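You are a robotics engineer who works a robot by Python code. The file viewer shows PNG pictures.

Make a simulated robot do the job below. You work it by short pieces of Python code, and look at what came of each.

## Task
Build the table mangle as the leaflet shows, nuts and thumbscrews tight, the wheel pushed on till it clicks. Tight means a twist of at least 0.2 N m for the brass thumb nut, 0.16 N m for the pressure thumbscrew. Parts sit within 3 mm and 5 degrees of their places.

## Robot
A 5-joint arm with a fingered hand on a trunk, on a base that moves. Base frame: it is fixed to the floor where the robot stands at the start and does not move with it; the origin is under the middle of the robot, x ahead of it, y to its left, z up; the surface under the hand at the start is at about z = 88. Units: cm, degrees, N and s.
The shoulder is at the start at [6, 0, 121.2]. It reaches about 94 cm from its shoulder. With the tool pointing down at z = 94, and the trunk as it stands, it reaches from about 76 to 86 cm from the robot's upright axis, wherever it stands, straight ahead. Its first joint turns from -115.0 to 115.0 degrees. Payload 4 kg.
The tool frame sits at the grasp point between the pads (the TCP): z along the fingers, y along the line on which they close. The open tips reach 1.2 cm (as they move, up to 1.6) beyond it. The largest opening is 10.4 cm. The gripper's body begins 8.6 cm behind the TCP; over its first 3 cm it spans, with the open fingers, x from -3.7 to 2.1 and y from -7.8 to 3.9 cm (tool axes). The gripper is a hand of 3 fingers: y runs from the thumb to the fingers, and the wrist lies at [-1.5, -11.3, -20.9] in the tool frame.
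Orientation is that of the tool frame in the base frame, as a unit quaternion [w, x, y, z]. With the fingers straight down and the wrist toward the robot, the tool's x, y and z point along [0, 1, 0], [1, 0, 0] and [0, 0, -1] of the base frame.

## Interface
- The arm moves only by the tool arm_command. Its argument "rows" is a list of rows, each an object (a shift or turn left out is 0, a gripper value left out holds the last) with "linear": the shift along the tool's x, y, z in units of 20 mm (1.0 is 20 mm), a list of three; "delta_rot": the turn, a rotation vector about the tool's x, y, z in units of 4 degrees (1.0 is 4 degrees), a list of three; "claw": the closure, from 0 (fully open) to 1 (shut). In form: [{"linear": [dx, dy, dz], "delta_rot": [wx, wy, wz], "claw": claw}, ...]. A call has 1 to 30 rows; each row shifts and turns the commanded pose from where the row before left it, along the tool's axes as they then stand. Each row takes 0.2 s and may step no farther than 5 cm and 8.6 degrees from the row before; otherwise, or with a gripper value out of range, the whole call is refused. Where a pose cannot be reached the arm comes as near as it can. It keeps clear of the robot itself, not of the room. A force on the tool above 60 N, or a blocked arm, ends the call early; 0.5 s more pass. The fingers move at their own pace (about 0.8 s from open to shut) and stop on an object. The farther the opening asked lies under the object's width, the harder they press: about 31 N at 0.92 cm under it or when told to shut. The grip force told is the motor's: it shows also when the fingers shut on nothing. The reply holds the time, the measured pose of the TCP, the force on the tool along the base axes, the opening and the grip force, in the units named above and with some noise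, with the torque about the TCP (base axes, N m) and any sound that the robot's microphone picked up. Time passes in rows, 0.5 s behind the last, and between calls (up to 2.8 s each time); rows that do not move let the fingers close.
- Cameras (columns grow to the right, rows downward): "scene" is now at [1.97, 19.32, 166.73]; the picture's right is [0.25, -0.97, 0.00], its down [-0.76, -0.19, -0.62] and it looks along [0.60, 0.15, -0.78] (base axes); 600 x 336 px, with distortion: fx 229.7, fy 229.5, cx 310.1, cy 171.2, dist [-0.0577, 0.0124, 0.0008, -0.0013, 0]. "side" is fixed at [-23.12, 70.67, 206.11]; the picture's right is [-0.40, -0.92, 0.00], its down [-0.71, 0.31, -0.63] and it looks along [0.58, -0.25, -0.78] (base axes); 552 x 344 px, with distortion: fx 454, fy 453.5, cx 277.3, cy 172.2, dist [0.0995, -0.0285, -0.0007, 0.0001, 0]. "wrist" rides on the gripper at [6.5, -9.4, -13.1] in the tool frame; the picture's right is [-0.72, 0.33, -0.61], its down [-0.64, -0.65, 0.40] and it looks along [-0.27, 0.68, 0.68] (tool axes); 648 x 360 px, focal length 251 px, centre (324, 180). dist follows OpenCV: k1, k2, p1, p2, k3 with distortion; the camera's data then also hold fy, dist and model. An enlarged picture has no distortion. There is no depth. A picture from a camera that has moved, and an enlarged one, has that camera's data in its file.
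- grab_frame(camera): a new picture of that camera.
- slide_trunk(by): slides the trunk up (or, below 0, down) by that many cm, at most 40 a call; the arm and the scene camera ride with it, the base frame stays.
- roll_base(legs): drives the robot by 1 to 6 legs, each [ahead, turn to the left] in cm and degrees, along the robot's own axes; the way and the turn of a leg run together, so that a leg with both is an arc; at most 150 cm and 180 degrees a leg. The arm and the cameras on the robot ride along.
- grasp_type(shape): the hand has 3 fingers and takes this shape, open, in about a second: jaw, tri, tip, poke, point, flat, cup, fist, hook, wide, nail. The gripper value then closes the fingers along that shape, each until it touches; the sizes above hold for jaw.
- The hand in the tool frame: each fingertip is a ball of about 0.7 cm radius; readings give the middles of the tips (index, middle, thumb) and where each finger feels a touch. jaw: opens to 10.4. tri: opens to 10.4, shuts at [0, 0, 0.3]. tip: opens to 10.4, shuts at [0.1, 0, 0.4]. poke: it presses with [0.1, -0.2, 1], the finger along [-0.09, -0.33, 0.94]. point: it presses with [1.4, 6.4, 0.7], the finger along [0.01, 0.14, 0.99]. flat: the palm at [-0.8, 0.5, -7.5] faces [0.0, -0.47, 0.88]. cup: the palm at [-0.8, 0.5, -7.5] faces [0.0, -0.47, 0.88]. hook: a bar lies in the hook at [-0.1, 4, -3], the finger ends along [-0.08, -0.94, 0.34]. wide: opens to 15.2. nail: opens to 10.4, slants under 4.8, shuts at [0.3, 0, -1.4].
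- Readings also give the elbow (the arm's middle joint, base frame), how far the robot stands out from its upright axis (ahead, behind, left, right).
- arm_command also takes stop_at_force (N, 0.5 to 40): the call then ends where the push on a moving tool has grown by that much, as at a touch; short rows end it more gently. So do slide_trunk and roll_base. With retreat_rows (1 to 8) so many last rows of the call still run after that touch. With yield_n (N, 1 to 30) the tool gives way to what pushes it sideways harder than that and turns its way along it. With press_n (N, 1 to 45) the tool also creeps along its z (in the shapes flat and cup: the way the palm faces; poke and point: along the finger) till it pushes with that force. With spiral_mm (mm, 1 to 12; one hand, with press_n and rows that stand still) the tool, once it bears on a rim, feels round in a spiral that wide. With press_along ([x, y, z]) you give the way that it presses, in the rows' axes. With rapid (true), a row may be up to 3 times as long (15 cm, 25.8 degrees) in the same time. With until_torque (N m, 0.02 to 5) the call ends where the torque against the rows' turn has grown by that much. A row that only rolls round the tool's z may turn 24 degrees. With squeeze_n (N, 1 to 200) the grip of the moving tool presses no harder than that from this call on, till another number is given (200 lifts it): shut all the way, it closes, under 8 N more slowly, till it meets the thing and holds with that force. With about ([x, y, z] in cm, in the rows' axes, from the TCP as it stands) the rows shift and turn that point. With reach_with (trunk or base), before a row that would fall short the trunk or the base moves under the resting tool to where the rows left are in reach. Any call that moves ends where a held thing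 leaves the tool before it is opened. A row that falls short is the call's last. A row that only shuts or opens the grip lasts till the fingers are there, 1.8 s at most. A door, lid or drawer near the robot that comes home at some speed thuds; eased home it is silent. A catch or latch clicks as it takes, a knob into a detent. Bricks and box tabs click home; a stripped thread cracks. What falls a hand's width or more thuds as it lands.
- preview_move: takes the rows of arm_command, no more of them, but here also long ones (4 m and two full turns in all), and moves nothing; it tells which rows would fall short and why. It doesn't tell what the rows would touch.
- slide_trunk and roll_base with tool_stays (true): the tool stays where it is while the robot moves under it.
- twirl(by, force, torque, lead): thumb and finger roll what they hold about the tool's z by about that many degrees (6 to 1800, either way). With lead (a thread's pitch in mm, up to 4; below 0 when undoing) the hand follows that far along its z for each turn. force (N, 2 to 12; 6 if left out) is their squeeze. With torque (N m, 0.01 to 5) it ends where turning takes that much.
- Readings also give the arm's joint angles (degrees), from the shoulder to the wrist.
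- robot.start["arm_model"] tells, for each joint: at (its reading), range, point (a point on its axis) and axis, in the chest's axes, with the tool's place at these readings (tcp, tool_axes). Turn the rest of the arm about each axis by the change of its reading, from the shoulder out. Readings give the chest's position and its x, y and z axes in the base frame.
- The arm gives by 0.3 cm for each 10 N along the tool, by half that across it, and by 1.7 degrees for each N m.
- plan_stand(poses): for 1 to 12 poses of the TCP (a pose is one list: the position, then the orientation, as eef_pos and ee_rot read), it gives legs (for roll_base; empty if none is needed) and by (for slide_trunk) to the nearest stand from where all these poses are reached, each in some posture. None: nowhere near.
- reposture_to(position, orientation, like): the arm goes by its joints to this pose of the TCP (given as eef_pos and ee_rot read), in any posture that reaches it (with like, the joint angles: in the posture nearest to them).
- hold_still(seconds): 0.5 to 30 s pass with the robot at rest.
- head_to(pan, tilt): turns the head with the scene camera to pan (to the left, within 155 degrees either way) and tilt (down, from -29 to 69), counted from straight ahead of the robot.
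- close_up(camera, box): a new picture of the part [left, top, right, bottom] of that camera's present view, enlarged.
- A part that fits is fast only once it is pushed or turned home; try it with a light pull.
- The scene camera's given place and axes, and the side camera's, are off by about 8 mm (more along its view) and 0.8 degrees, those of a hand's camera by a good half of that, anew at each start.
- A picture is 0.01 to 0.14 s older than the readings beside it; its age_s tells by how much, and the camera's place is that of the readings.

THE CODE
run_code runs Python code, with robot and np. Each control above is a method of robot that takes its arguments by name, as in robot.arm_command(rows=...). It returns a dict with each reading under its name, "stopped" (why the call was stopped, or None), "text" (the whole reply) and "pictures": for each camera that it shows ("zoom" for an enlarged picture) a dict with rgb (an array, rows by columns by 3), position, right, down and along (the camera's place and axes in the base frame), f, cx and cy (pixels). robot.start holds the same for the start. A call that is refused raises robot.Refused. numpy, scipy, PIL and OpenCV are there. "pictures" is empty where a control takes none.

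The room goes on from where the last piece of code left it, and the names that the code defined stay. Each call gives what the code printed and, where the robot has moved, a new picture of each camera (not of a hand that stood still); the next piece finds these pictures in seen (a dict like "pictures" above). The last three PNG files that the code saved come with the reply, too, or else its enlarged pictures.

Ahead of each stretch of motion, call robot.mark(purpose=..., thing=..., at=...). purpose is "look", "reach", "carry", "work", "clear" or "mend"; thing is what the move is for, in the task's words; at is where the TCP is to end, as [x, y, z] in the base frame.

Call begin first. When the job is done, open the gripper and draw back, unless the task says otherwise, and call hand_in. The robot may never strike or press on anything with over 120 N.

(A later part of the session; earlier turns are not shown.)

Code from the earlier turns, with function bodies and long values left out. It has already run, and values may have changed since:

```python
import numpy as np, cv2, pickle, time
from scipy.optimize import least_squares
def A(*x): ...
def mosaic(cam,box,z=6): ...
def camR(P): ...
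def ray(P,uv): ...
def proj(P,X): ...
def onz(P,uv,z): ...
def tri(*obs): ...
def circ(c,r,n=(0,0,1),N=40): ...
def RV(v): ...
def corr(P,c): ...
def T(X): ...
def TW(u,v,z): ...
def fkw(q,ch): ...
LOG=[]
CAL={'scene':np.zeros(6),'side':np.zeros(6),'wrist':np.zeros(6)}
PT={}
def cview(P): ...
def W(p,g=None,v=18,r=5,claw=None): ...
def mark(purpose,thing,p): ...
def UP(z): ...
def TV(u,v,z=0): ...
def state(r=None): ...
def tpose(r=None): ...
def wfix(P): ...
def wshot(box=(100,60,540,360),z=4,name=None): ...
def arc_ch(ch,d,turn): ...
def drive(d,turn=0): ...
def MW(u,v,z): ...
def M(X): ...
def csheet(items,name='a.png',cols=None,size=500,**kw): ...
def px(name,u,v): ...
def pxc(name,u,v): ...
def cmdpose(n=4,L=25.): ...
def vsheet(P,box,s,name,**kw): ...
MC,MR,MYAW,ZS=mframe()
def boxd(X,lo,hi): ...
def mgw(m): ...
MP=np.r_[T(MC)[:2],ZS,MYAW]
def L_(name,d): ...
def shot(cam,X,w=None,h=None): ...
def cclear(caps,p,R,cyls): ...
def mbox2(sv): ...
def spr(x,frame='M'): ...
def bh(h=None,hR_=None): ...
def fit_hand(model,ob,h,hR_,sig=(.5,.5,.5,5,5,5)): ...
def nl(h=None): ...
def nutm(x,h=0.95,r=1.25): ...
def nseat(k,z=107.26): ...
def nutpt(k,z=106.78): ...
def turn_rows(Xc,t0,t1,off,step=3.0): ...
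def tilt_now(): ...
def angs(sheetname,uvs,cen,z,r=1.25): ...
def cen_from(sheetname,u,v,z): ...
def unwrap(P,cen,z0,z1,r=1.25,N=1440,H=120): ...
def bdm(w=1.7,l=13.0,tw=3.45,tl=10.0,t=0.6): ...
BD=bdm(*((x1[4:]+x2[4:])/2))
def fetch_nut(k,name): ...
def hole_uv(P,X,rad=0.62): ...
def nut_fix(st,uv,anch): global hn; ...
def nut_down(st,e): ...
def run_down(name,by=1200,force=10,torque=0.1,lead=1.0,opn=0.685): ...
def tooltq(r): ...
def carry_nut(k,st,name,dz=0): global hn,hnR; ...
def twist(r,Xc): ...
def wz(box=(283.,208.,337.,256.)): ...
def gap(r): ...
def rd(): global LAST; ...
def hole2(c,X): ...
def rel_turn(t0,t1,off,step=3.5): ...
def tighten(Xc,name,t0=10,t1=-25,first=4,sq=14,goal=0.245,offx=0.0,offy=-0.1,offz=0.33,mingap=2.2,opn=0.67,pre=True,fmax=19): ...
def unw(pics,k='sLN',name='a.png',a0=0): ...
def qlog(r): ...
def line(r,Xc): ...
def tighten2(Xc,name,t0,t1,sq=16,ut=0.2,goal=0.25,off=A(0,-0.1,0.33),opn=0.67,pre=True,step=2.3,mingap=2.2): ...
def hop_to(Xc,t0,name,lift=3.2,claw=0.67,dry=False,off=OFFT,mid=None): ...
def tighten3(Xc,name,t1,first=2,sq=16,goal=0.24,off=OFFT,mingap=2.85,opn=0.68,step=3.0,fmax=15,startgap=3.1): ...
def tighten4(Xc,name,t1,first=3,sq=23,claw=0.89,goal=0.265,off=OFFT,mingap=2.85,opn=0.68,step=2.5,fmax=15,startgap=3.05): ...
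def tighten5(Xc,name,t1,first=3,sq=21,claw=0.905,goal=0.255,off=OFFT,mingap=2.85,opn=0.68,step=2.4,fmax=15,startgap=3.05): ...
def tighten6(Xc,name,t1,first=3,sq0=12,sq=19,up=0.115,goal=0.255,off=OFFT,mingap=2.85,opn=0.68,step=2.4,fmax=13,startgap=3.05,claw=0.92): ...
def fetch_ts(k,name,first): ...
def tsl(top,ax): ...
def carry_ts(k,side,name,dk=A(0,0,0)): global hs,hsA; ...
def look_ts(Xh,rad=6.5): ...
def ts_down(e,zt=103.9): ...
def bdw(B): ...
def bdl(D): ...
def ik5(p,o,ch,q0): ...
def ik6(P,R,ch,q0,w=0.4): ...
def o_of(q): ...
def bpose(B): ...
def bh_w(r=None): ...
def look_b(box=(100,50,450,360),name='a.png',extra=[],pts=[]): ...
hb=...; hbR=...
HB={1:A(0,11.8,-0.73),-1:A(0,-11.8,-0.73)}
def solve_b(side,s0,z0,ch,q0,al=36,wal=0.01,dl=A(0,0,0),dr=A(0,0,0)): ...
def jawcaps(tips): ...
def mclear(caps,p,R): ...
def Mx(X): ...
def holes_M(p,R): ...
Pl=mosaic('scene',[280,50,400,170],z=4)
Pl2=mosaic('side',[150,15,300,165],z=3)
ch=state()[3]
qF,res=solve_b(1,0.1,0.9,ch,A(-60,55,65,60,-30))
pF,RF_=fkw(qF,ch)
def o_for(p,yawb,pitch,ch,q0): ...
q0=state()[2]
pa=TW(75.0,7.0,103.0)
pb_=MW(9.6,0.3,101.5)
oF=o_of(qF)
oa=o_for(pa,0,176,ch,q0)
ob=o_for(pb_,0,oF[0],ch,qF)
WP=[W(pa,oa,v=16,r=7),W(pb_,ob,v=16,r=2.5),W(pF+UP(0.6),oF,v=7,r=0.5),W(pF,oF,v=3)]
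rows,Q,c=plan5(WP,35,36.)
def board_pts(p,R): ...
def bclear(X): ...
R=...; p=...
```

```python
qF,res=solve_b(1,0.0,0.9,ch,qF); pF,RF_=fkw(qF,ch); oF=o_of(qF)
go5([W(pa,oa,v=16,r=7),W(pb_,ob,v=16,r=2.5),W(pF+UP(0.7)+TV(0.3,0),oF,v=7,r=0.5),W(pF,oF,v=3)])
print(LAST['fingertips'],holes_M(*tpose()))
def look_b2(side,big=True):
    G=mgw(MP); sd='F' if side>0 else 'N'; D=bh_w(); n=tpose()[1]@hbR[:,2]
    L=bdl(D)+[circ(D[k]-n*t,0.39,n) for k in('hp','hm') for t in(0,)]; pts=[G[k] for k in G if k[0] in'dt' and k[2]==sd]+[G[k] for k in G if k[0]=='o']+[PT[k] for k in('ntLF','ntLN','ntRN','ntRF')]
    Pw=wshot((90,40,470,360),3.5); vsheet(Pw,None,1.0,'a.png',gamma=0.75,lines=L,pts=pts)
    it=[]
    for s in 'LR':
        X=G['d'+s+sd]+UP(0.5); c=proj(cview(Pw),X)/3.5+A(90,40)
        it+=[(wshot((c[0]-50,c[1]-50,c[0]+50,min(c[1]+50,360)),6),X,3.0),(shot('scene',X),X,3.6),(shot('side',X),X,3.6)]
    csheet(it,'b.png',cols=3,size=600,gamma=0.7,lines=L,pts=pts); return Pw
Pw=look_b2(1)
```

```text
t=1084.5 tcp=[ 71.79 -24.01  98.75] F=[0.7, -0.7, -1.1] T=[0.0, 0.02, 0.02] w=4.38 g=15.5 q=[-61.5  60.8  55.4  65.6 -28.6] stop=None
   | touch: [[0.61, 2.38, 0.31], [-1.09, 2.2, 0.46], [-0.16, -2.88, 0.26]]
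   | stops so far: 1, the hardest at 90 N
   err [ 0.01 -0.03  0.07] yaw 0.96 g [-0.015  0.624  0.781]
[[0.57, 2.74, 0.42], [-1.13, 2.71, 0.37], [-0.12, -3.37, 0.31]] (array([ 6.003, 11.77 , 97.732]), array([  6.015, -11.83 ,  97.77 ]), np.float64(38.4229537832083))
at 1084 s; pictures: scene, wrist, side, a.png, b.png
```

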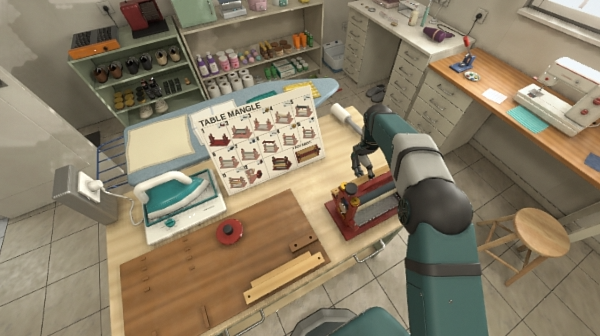

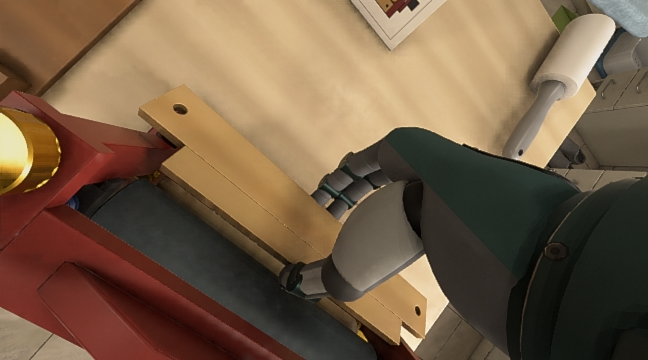

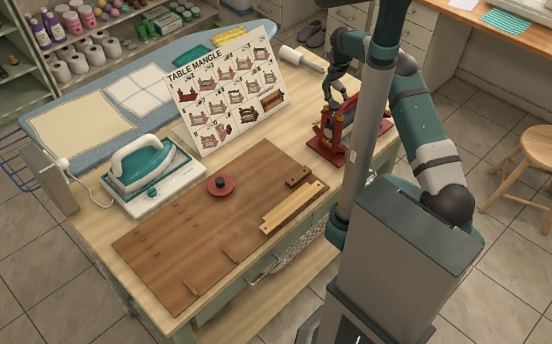

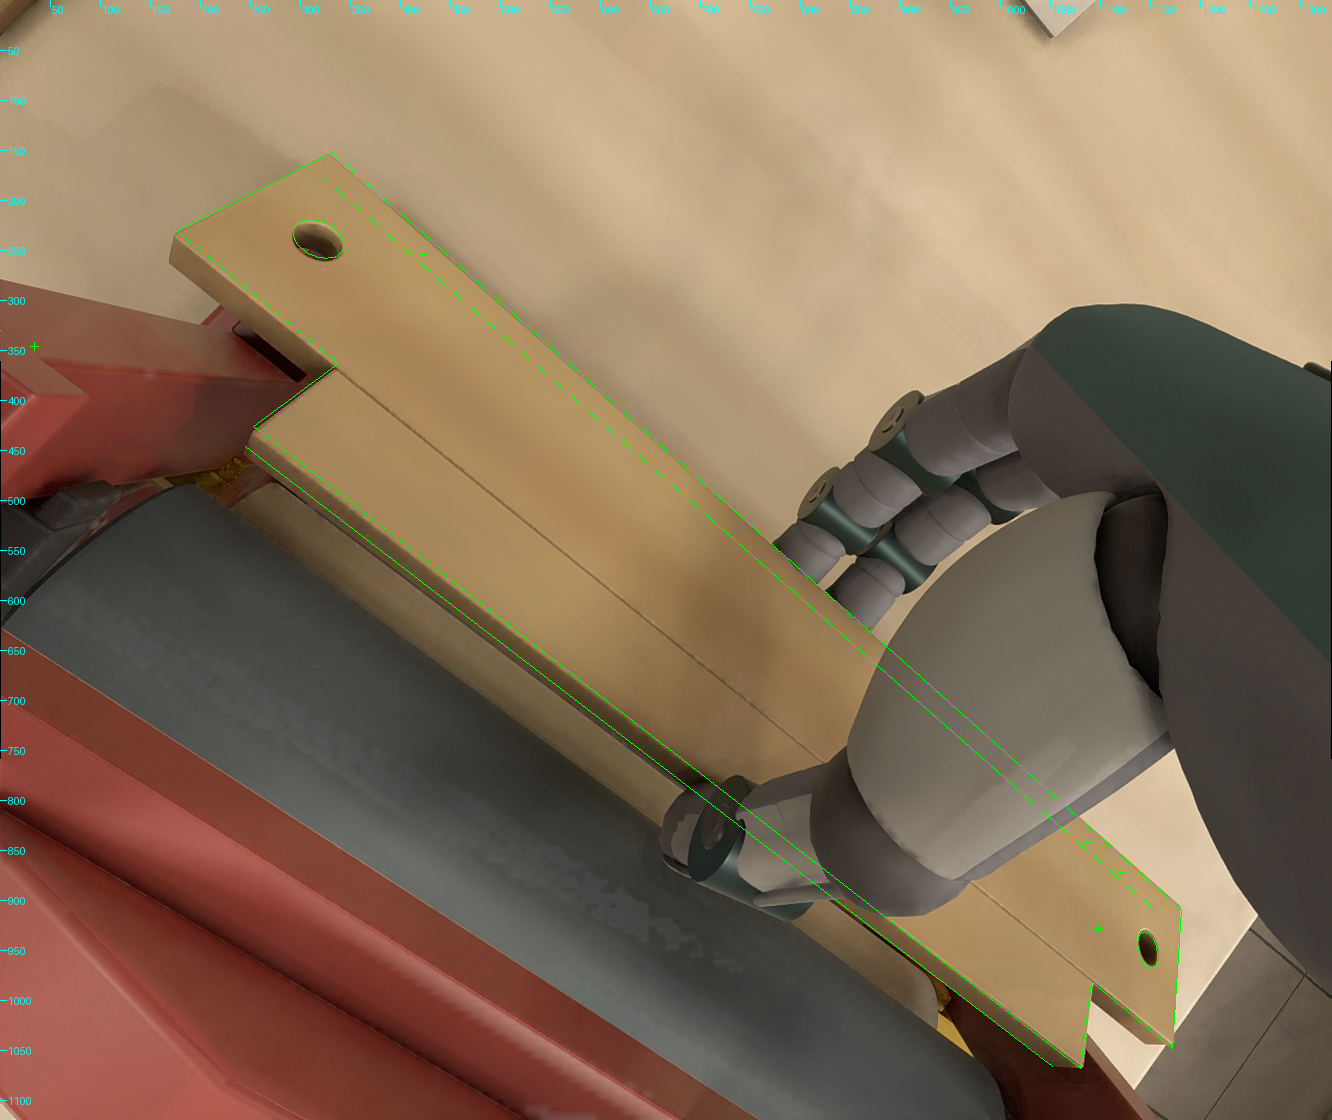

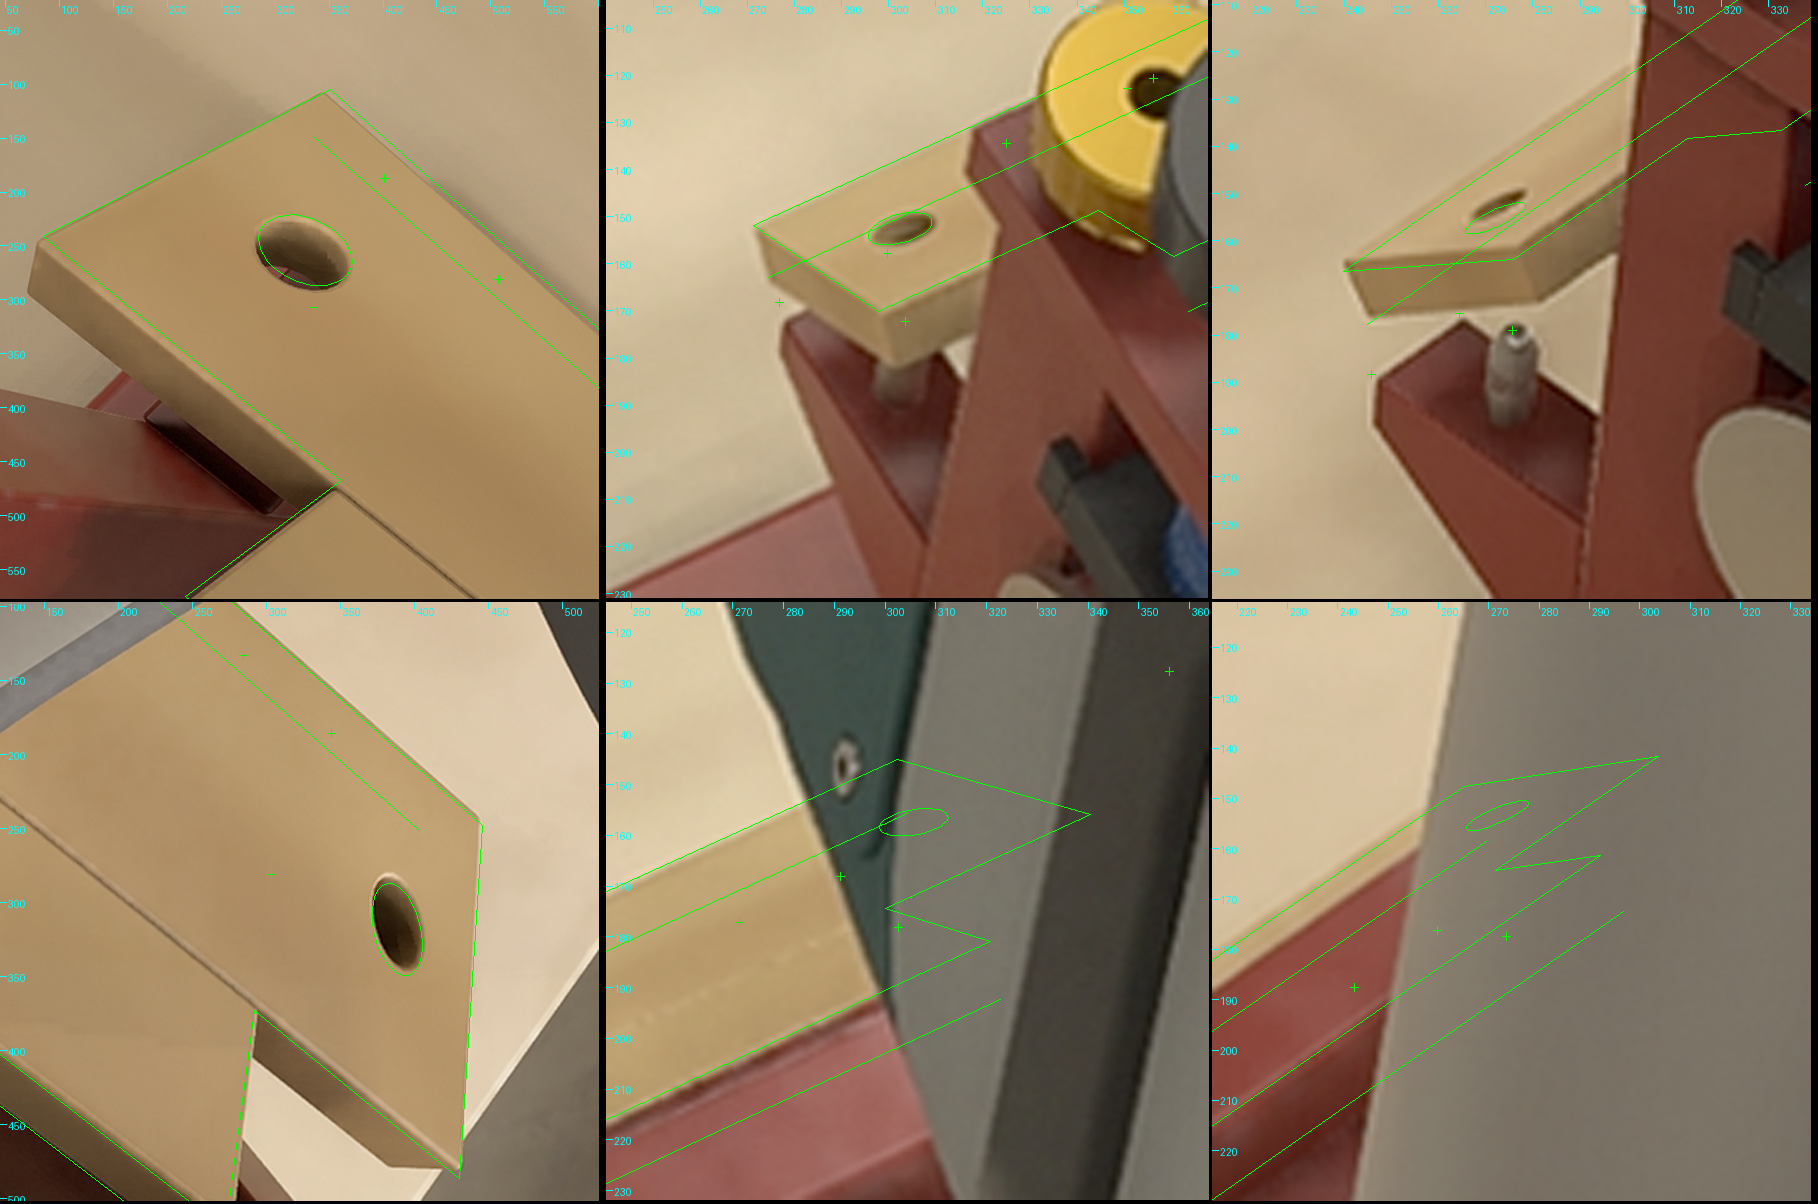

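```python
def mwire():
    L=[]
    for s in(1,-1):
        for a in(1,-1):
            for dv in(.77,-.77):
                v=s*11.8+dv; L.append(A([MW(a*3.98,v,104.69),MW(a*4.02,v,95.47),MW(a*7.5,v,95.47)]))
            L.append(A([MW(a*7.5,s*11.8+.77,95.47),MW(a*7.5,s*11.8-.77,95.47)])); L.append(A([MW(a*4.02,s*11.8+.77,95.47),MW(a*4.02,s*11.8-.77,95.47)]))
            L.append(circ(MW(a*6,s*11.8,96.78),0.18)); L.append(circ(MW(a*6,s*11.8,95.47),0.3)); L.append(circ(MW(a*2.8,s*11.8,107.24),1.2))
    return L
Pw=wshot((0,70,260,260),5); vsheet(Pw,None,1.0,'a.png',gamma=0.6,lines=mwire())
Pw2=wshot((330,260,460,360),6); vsheet(Pw2,None,1.3,'b.png',gamma=0.55,lines=mwire())
X=MW(1,9,101); Ps=shot('scene',X); Pd=shot('side',X)
csheet([(Ps,X,10),(Pd,X,10)],'c.png',cols=2,size=950,gamma=0.7,lines=mwire())
```

```text
at 1084 s; pictures: a.png, b.png, c.png
```

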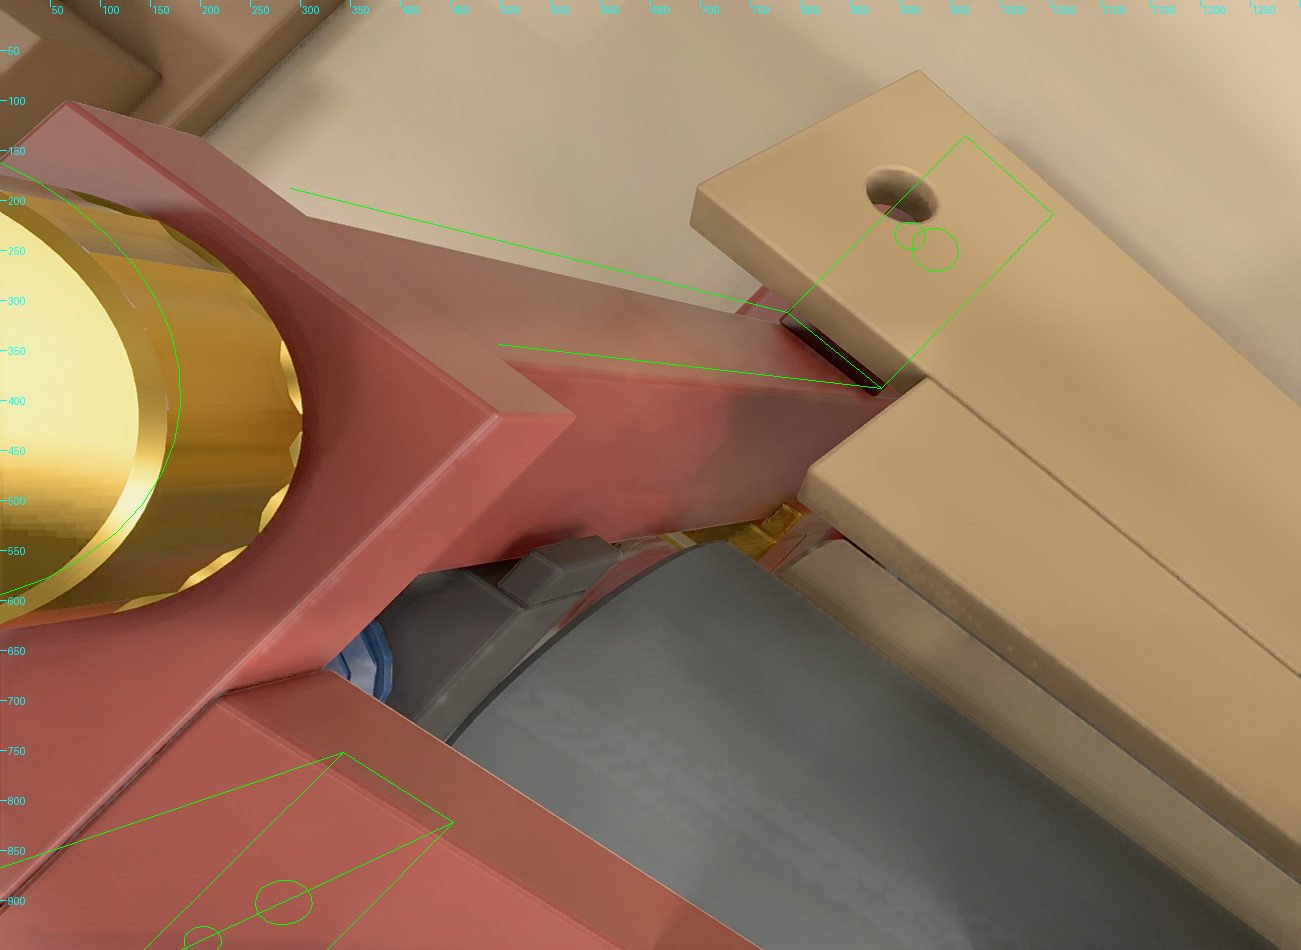

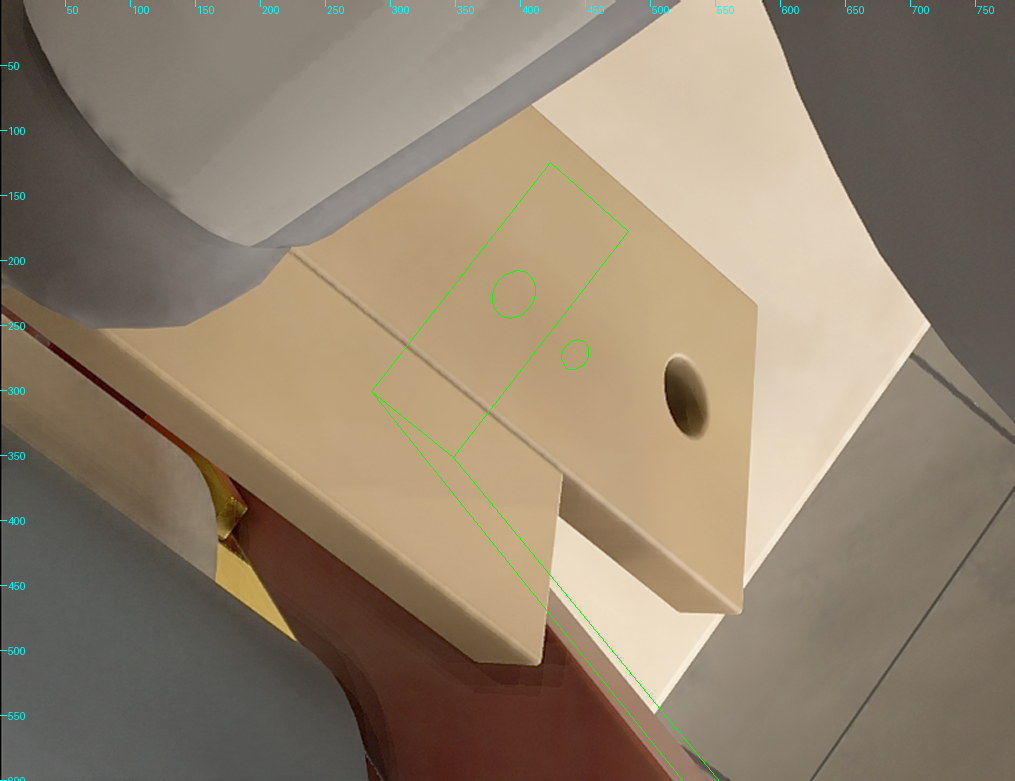

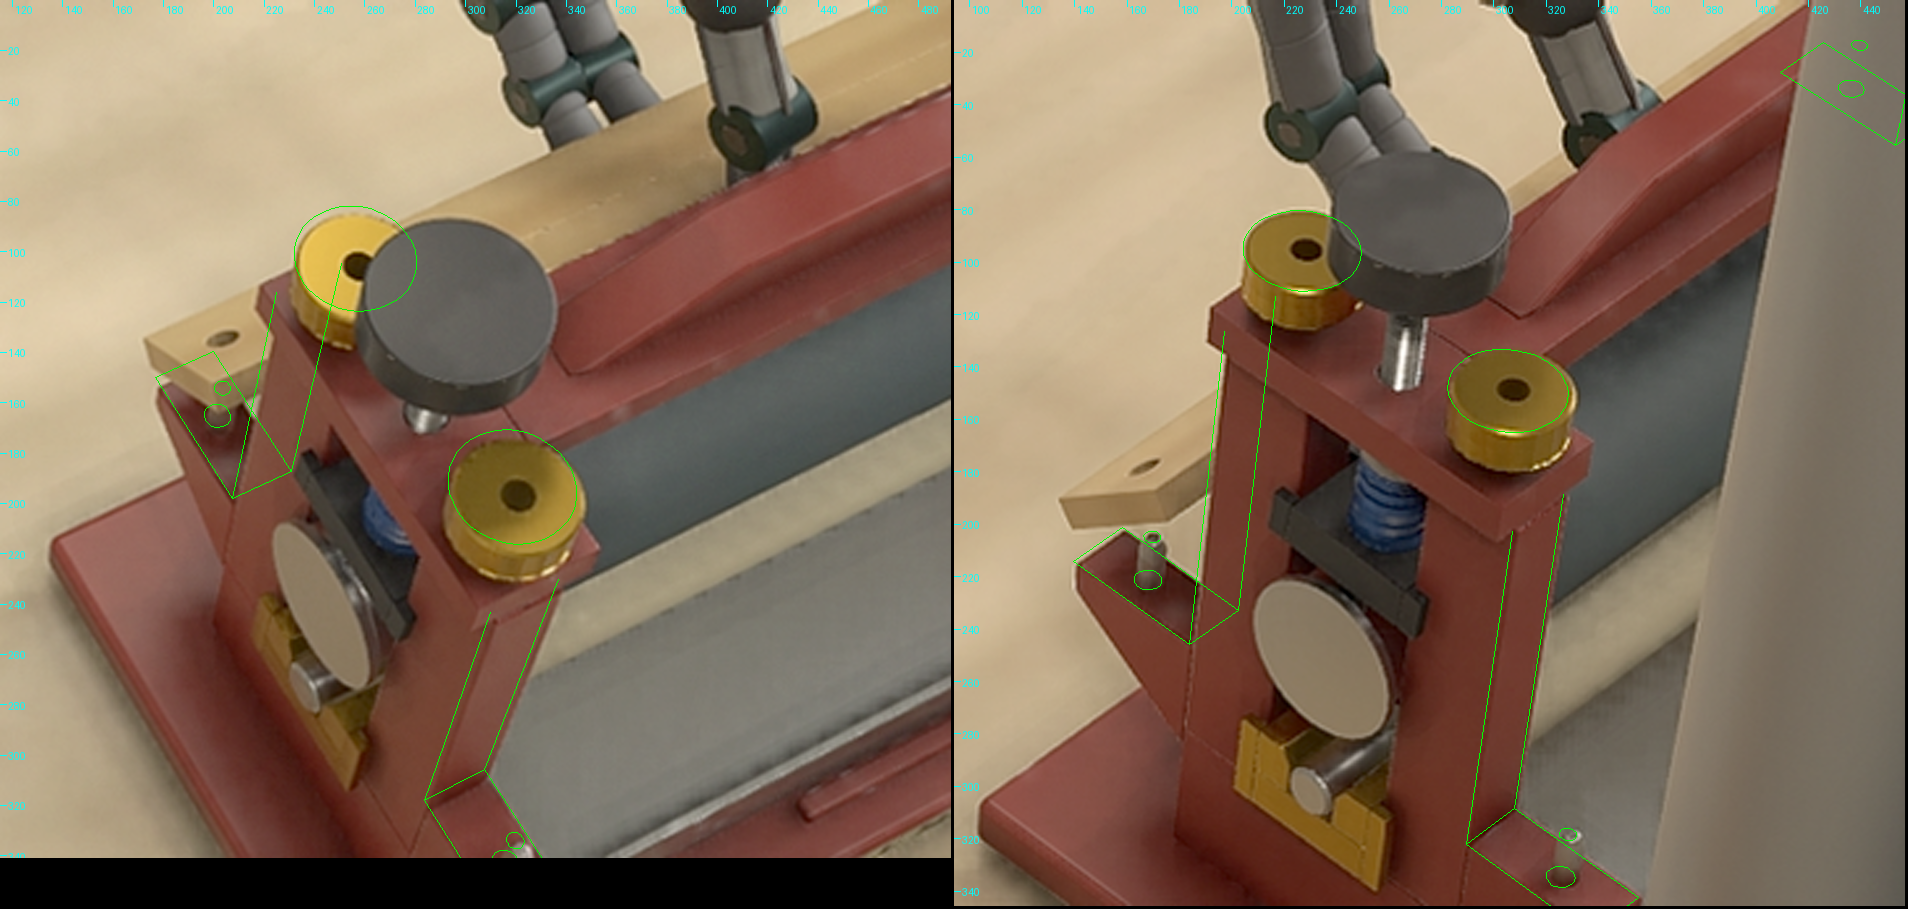

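```python
def fit_rel(bo,mo,lo,verbose=True):
    """bo: board points, mo: frame points, lo: (sheet,(a,b) in mangle frame,u,v) edge picks. Returns true board pose (world) and updates nothing."""
    G=mgw(MP); G.update({k:PT[k] for k in('ntLF','ntLN','ntRN','ntRF')})
    P,R=tpose(); p0=P+R@hb; R0=R@hbR; cams=['wrist','scene','side']; sg={'wrist':(0.2,0.25),'scene':(0.2,0.1),'side':(0.08,0.03)}
    B=[(k,)+px(s,u,v) for s,k,u,v in bo]; Mo=[(k,)+px(s,u,v) for s,k,u,v in mo]; Lo=[(k,)+px(s,u,v) for s,k,u,v in lo]
    def f(x):
        p=p0+MR@x[:3]; Rb=MR@RV(x[3:6])@MR.T@R0; C={c:x[6+6*i:12+6*i] for i,c in enumerate(cams)}; r=[]; cache={}
        def cv(Pv):
            if id(Pv) not in cache: cache[id(Pv)]=corr(Pv,CAL[Pv['cam']]+C[Pv['cam']])
            return cache[id(Pv)]
        def sc(c,X): return ((X-c['position'])@camR(c)[:,2])/c['f']/(0.025 if c['cam']=='wrist' else 0.05)
        for k,Pv,uv in B: c=cv(Pv); X=p+Rb@BD[k]; r+=list((proj(c,X)-uv)*sc(c,X))
        for k,Pv,uv in Mo: c=cv(Pv); X=G[k]; r+=list((proj(c,X)-uv)*sc(c,X))
        for (a,b),Pv,uv in Lo:
            c=cv(Pv); o,d=ray(c,uv); a=MW(*a); b=MW(*b); m=np.cross(d,b-a); m/=np.linalg.norm(m); r.append(((a-o)@m)/(0.025 if c['cam']=='wrist' else 0.05))
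        r+=list(x[:3]/0.4)+list(x[3:6]/3.)
        for c in cams: r+=list(C[c][:3]/sg[c][0])+list(C[c][3:]/sg[c][1])
        return A(r)
    s=least_squares(f,np.zeros(24),loss='soft_l1',f_scale=2.); x=s.x; p=p0+MR@x[:3]; Rb=MR@RV(x[3:6])@MR.T@R0
    H=sorted([Mx(p+Rb@HB[k]) for k in(1,-1)],key=lambda h:-h[1])
    if verbose: print('x',x[:6].round(2),'\ncams',x[6:].round(2),'\nres',s.fun[:-24].round(1)); print('holes true',H[0].round(2),H[1].round(2),'alpha',np.degrees(np.arcsin(Rb[2,0])).round(1))
    return p,Rb,H
def pe(a,v): return ((a*3.98,v,104.69),(a*4.02,v,95.47))
bo=L_('a.png',{'hm':(901,194),'km':(918,70),'fm':(698,185),'fbm':(690,225),'rm':(927,378),'tm':(809,467),'tbm':(797,495)})+L_('b.png',{'hp':(686,396),'kp':(757,305),'fp':(742,612),'fbp':(680,612),'rp':(563,474),'tp':(541,664),'tbp':(474,661)})
bo+=L_('c.png',{'hm':[(222,339),(1145,466)],'km':[(143,340),(1059,499)],'kbm':[(152,370),(1072,528)],'fbm':[(218,411),(1168,522)],'fm':(1155,492)})
mo=L_('a.png',{'bLFl':(781,322),'bLFr':(874,396)})+L_('c.png',{'ntLF':[(358,266),(1306,250)],'ntLN':[(518,495),(1514,390)],'tLFl':[(160,399),(1076,567)],'dLF':(1153,539),'tLFr':(1123,532),'dLN':(1574,836)})
lo=[('a.png',pe(1,12.57),307,215),('a.png',pe(1,12.57),737,315),('a.png',pe(1,11.03),512,361),('a.png',pe(1,11.03),870,394),('b.png',pe(1,-11.03),548,628),('b.png',pe(1,-11.03),672,780),('b.png',pe(1,-12.57),551,590),('b.png',pe(1,-12.57),655,712)]
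pT,RT,H=fit_rel(bo,mo,lo); print(holes_M(*tpose()))
```

```text
x [ 0.11 -0.03  0.06  0.47  0.25  0.08] 
cams [ 0.09 -0.09 -0.02 -0.01  0.04  0.18 -0.05 -0.06  0.05  0.12 -0.01  0.03 -0.04 -0.02  0.03  0.01 -0.01  0.  ] 
res [-0.2  0.7 -0.1  0.  -0.7  0.4 -0.7 -0.4  1.2 -1.4  0.2 -0.2  0.2  0.4 -0.2  0.6  0.5  0.3 -0.5  1.2  0.1  0.4 -0.3 -1.5 -0.7 -0.5  1.4 -0.7  0.2
  0.8 -0.4  1.1  0.3 -0.3  0.2 -0.3 -0.1 -1.1  0.4  0.1  0.7  1.2 -0.1 -0.5 -0.3 -0.6 -0.5 -0.3  0.5  0.6  0.2  0.8 -0.3  1.2 -0.7  0.6 -1.2  1.2
 -0.7 -5.3  0.4 -1.6  1.   0.1  1.2 -1.1 -1.3  0.1 -0.5 -1.7  0.7  1.5  0.6 -0.4  0.6 -0.8]
holes true [ 6.1  11.74 97.89] [  6.14 -11.86  97.74] alpha 38.7
(array([ 6.003, 11.77 , 97.732]), array([  6.015, -11.83 ,  97.77 ]), np.float64(38.4229537832083))
at 1084 s; pictures: none, as the robot has not moved
```

```python
Pm0=tpose()[0]; Hm=(H[0]+H[1])/2; Pc=cmdpose()[0]
def tgt(u,z,v=0.0): return Pc+MR@(A(u,v,z)-Hm)
go5([W(tgt(5.84,97.15),oF,v=1.8,r=0.15),W(tgt(5.98,96.68),oF,v=1.0,r=0.15),W(tgt(5.99,96.1),oF,v=0.9)],stop_at_force=3)
print('holes now',Hm+MR.T@(tpose()[0]-Pm0),LAST['fingertips'])
def look_b3(side):
    G=mgw(MP); sd='F' if side>0 else 'N'; D=bh_w(); n=tpose()[1]@hbR[:,2]
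    L=bdl(D)+[circ(D[k],0.39,n) for k in('hp','hm')]; pts=[G[k] for k in G if k[0]=='d']
    it=[]; c0=robot.grab_frame(camera='wrist')['pictures']['wrist']; c0['cam']='wrist'; c0['r']=LOG[-1]; wfix(c0)
    for s in 'LR':
        X=G['d'+s+sd]; c=proj(cview(c0),X)
        it+=[(wshot((c[0]-50,c[1]-50,c[0]+50,min(c[1]+50,360)),6),X,3.0),(shot('scene',X),X,3.6),(shot('side',X),X,3.6)]
    csheet(it,'b.png',cols=3,size=600,gamma=0.7,lines=L,pts=pts)
look_b3(1)
```

```text
t=1086.5 tcp=[ 71.68 -24.08  97.51] F=[0.0, 0.3, 0.7] T=[0.01, -0.01, 0.01] w=4.38 g=14.6 q=[-61.4  61.7  55.8  64.3 -28.7] stop=stopped in row 8: the force on the tool changed by as much as was asked; the commanded pose now lies on the row's line, as far along as the tool got
   | touch: [[0.6, 2.19, 0.4], [-1.12, 2.2, 0.39], [-0.13, -3.02, 0.27]]
   | stops so far: 1, the hardest at 90 N
   | stopped in row 8: the force on the tool changed by as much as was asked; the commanded pose now lies on the row's line, as far along as the tool got
   err [ 0.09 -0.18  0.45] yaw 0.95 g [-0.015  0.624  0.782]
holes now [ 6.005 -0.128 96.573] [[0.57, 2.74, 0.42], [-1.13, 2.71, 0.37], [-0.09, -3.55, 0.36]]
at 1089 s; pictures: scene, wrist, side, b.png
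```

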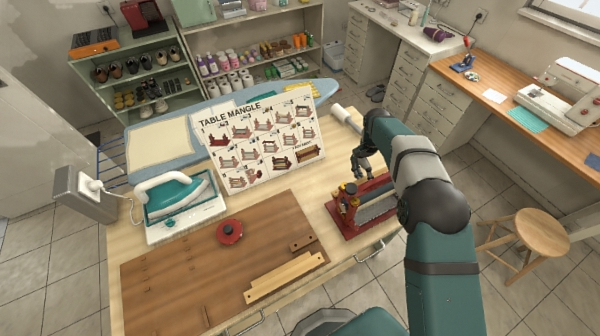

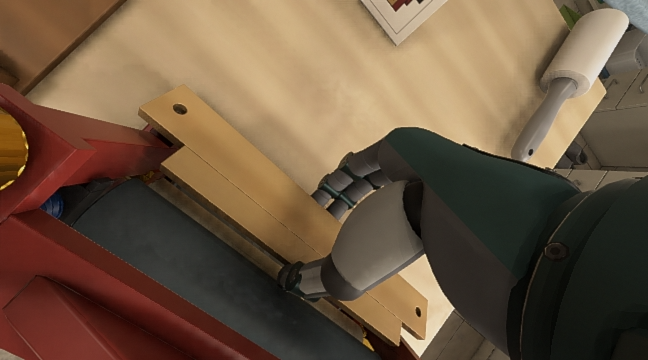

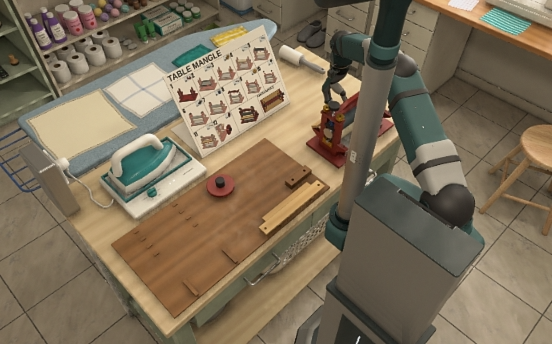

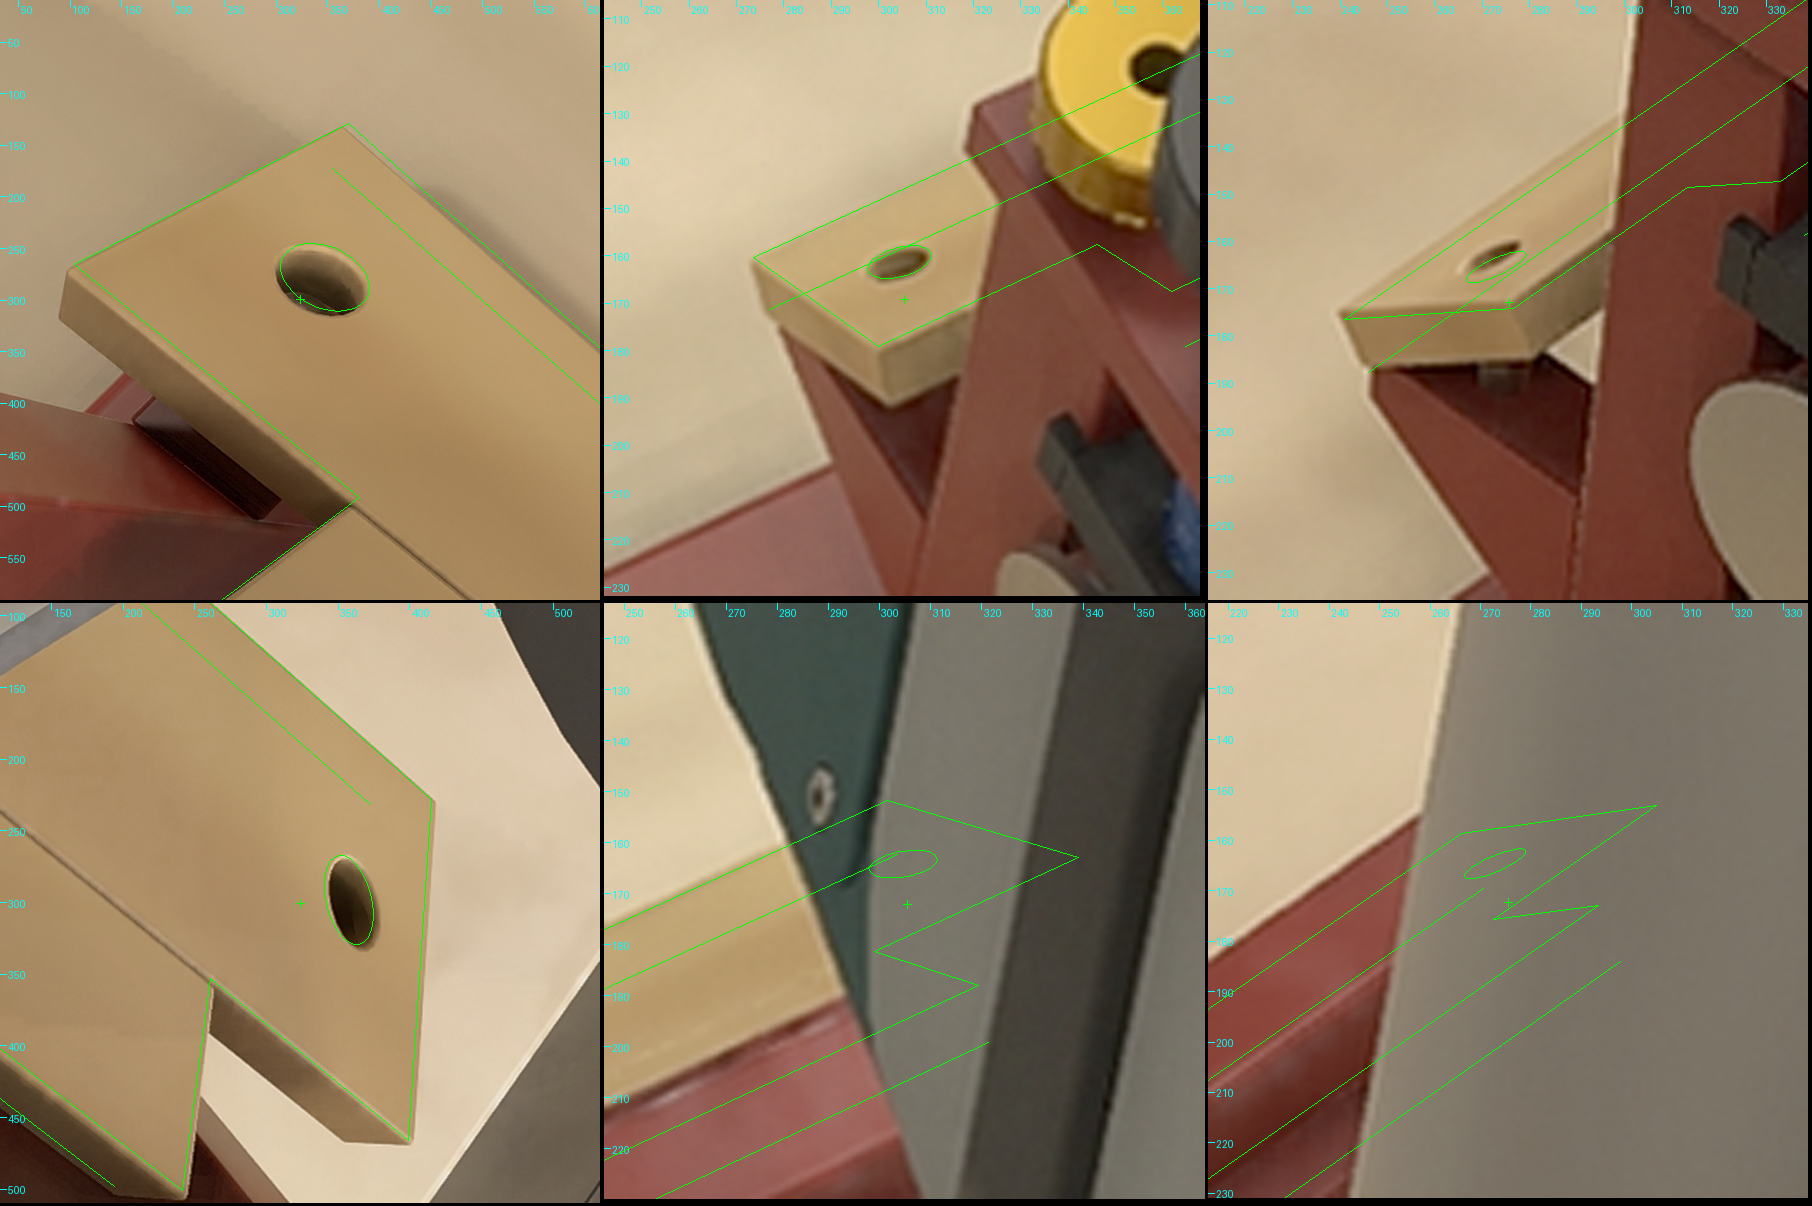

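```python
Pw=wshot((0,70,260,260),5); vsheet(Pw,None,1.0,'a.png',gamma=0.5)
Pw2=wshot((330,260,460,360),6); vsheet(Pw2,None,1.3,'b.png',gamma=0.5)
X=MW(1,9,101); Ps=shot('scene',X); Pd=shot('side',X)
csheet([(Ps,X,10),(Pd,X,10)],'c.png',cols=2,size=950,gamma=0.6)
```

```text
at 1098 s; pictures: a.png, b.png, c.png
```

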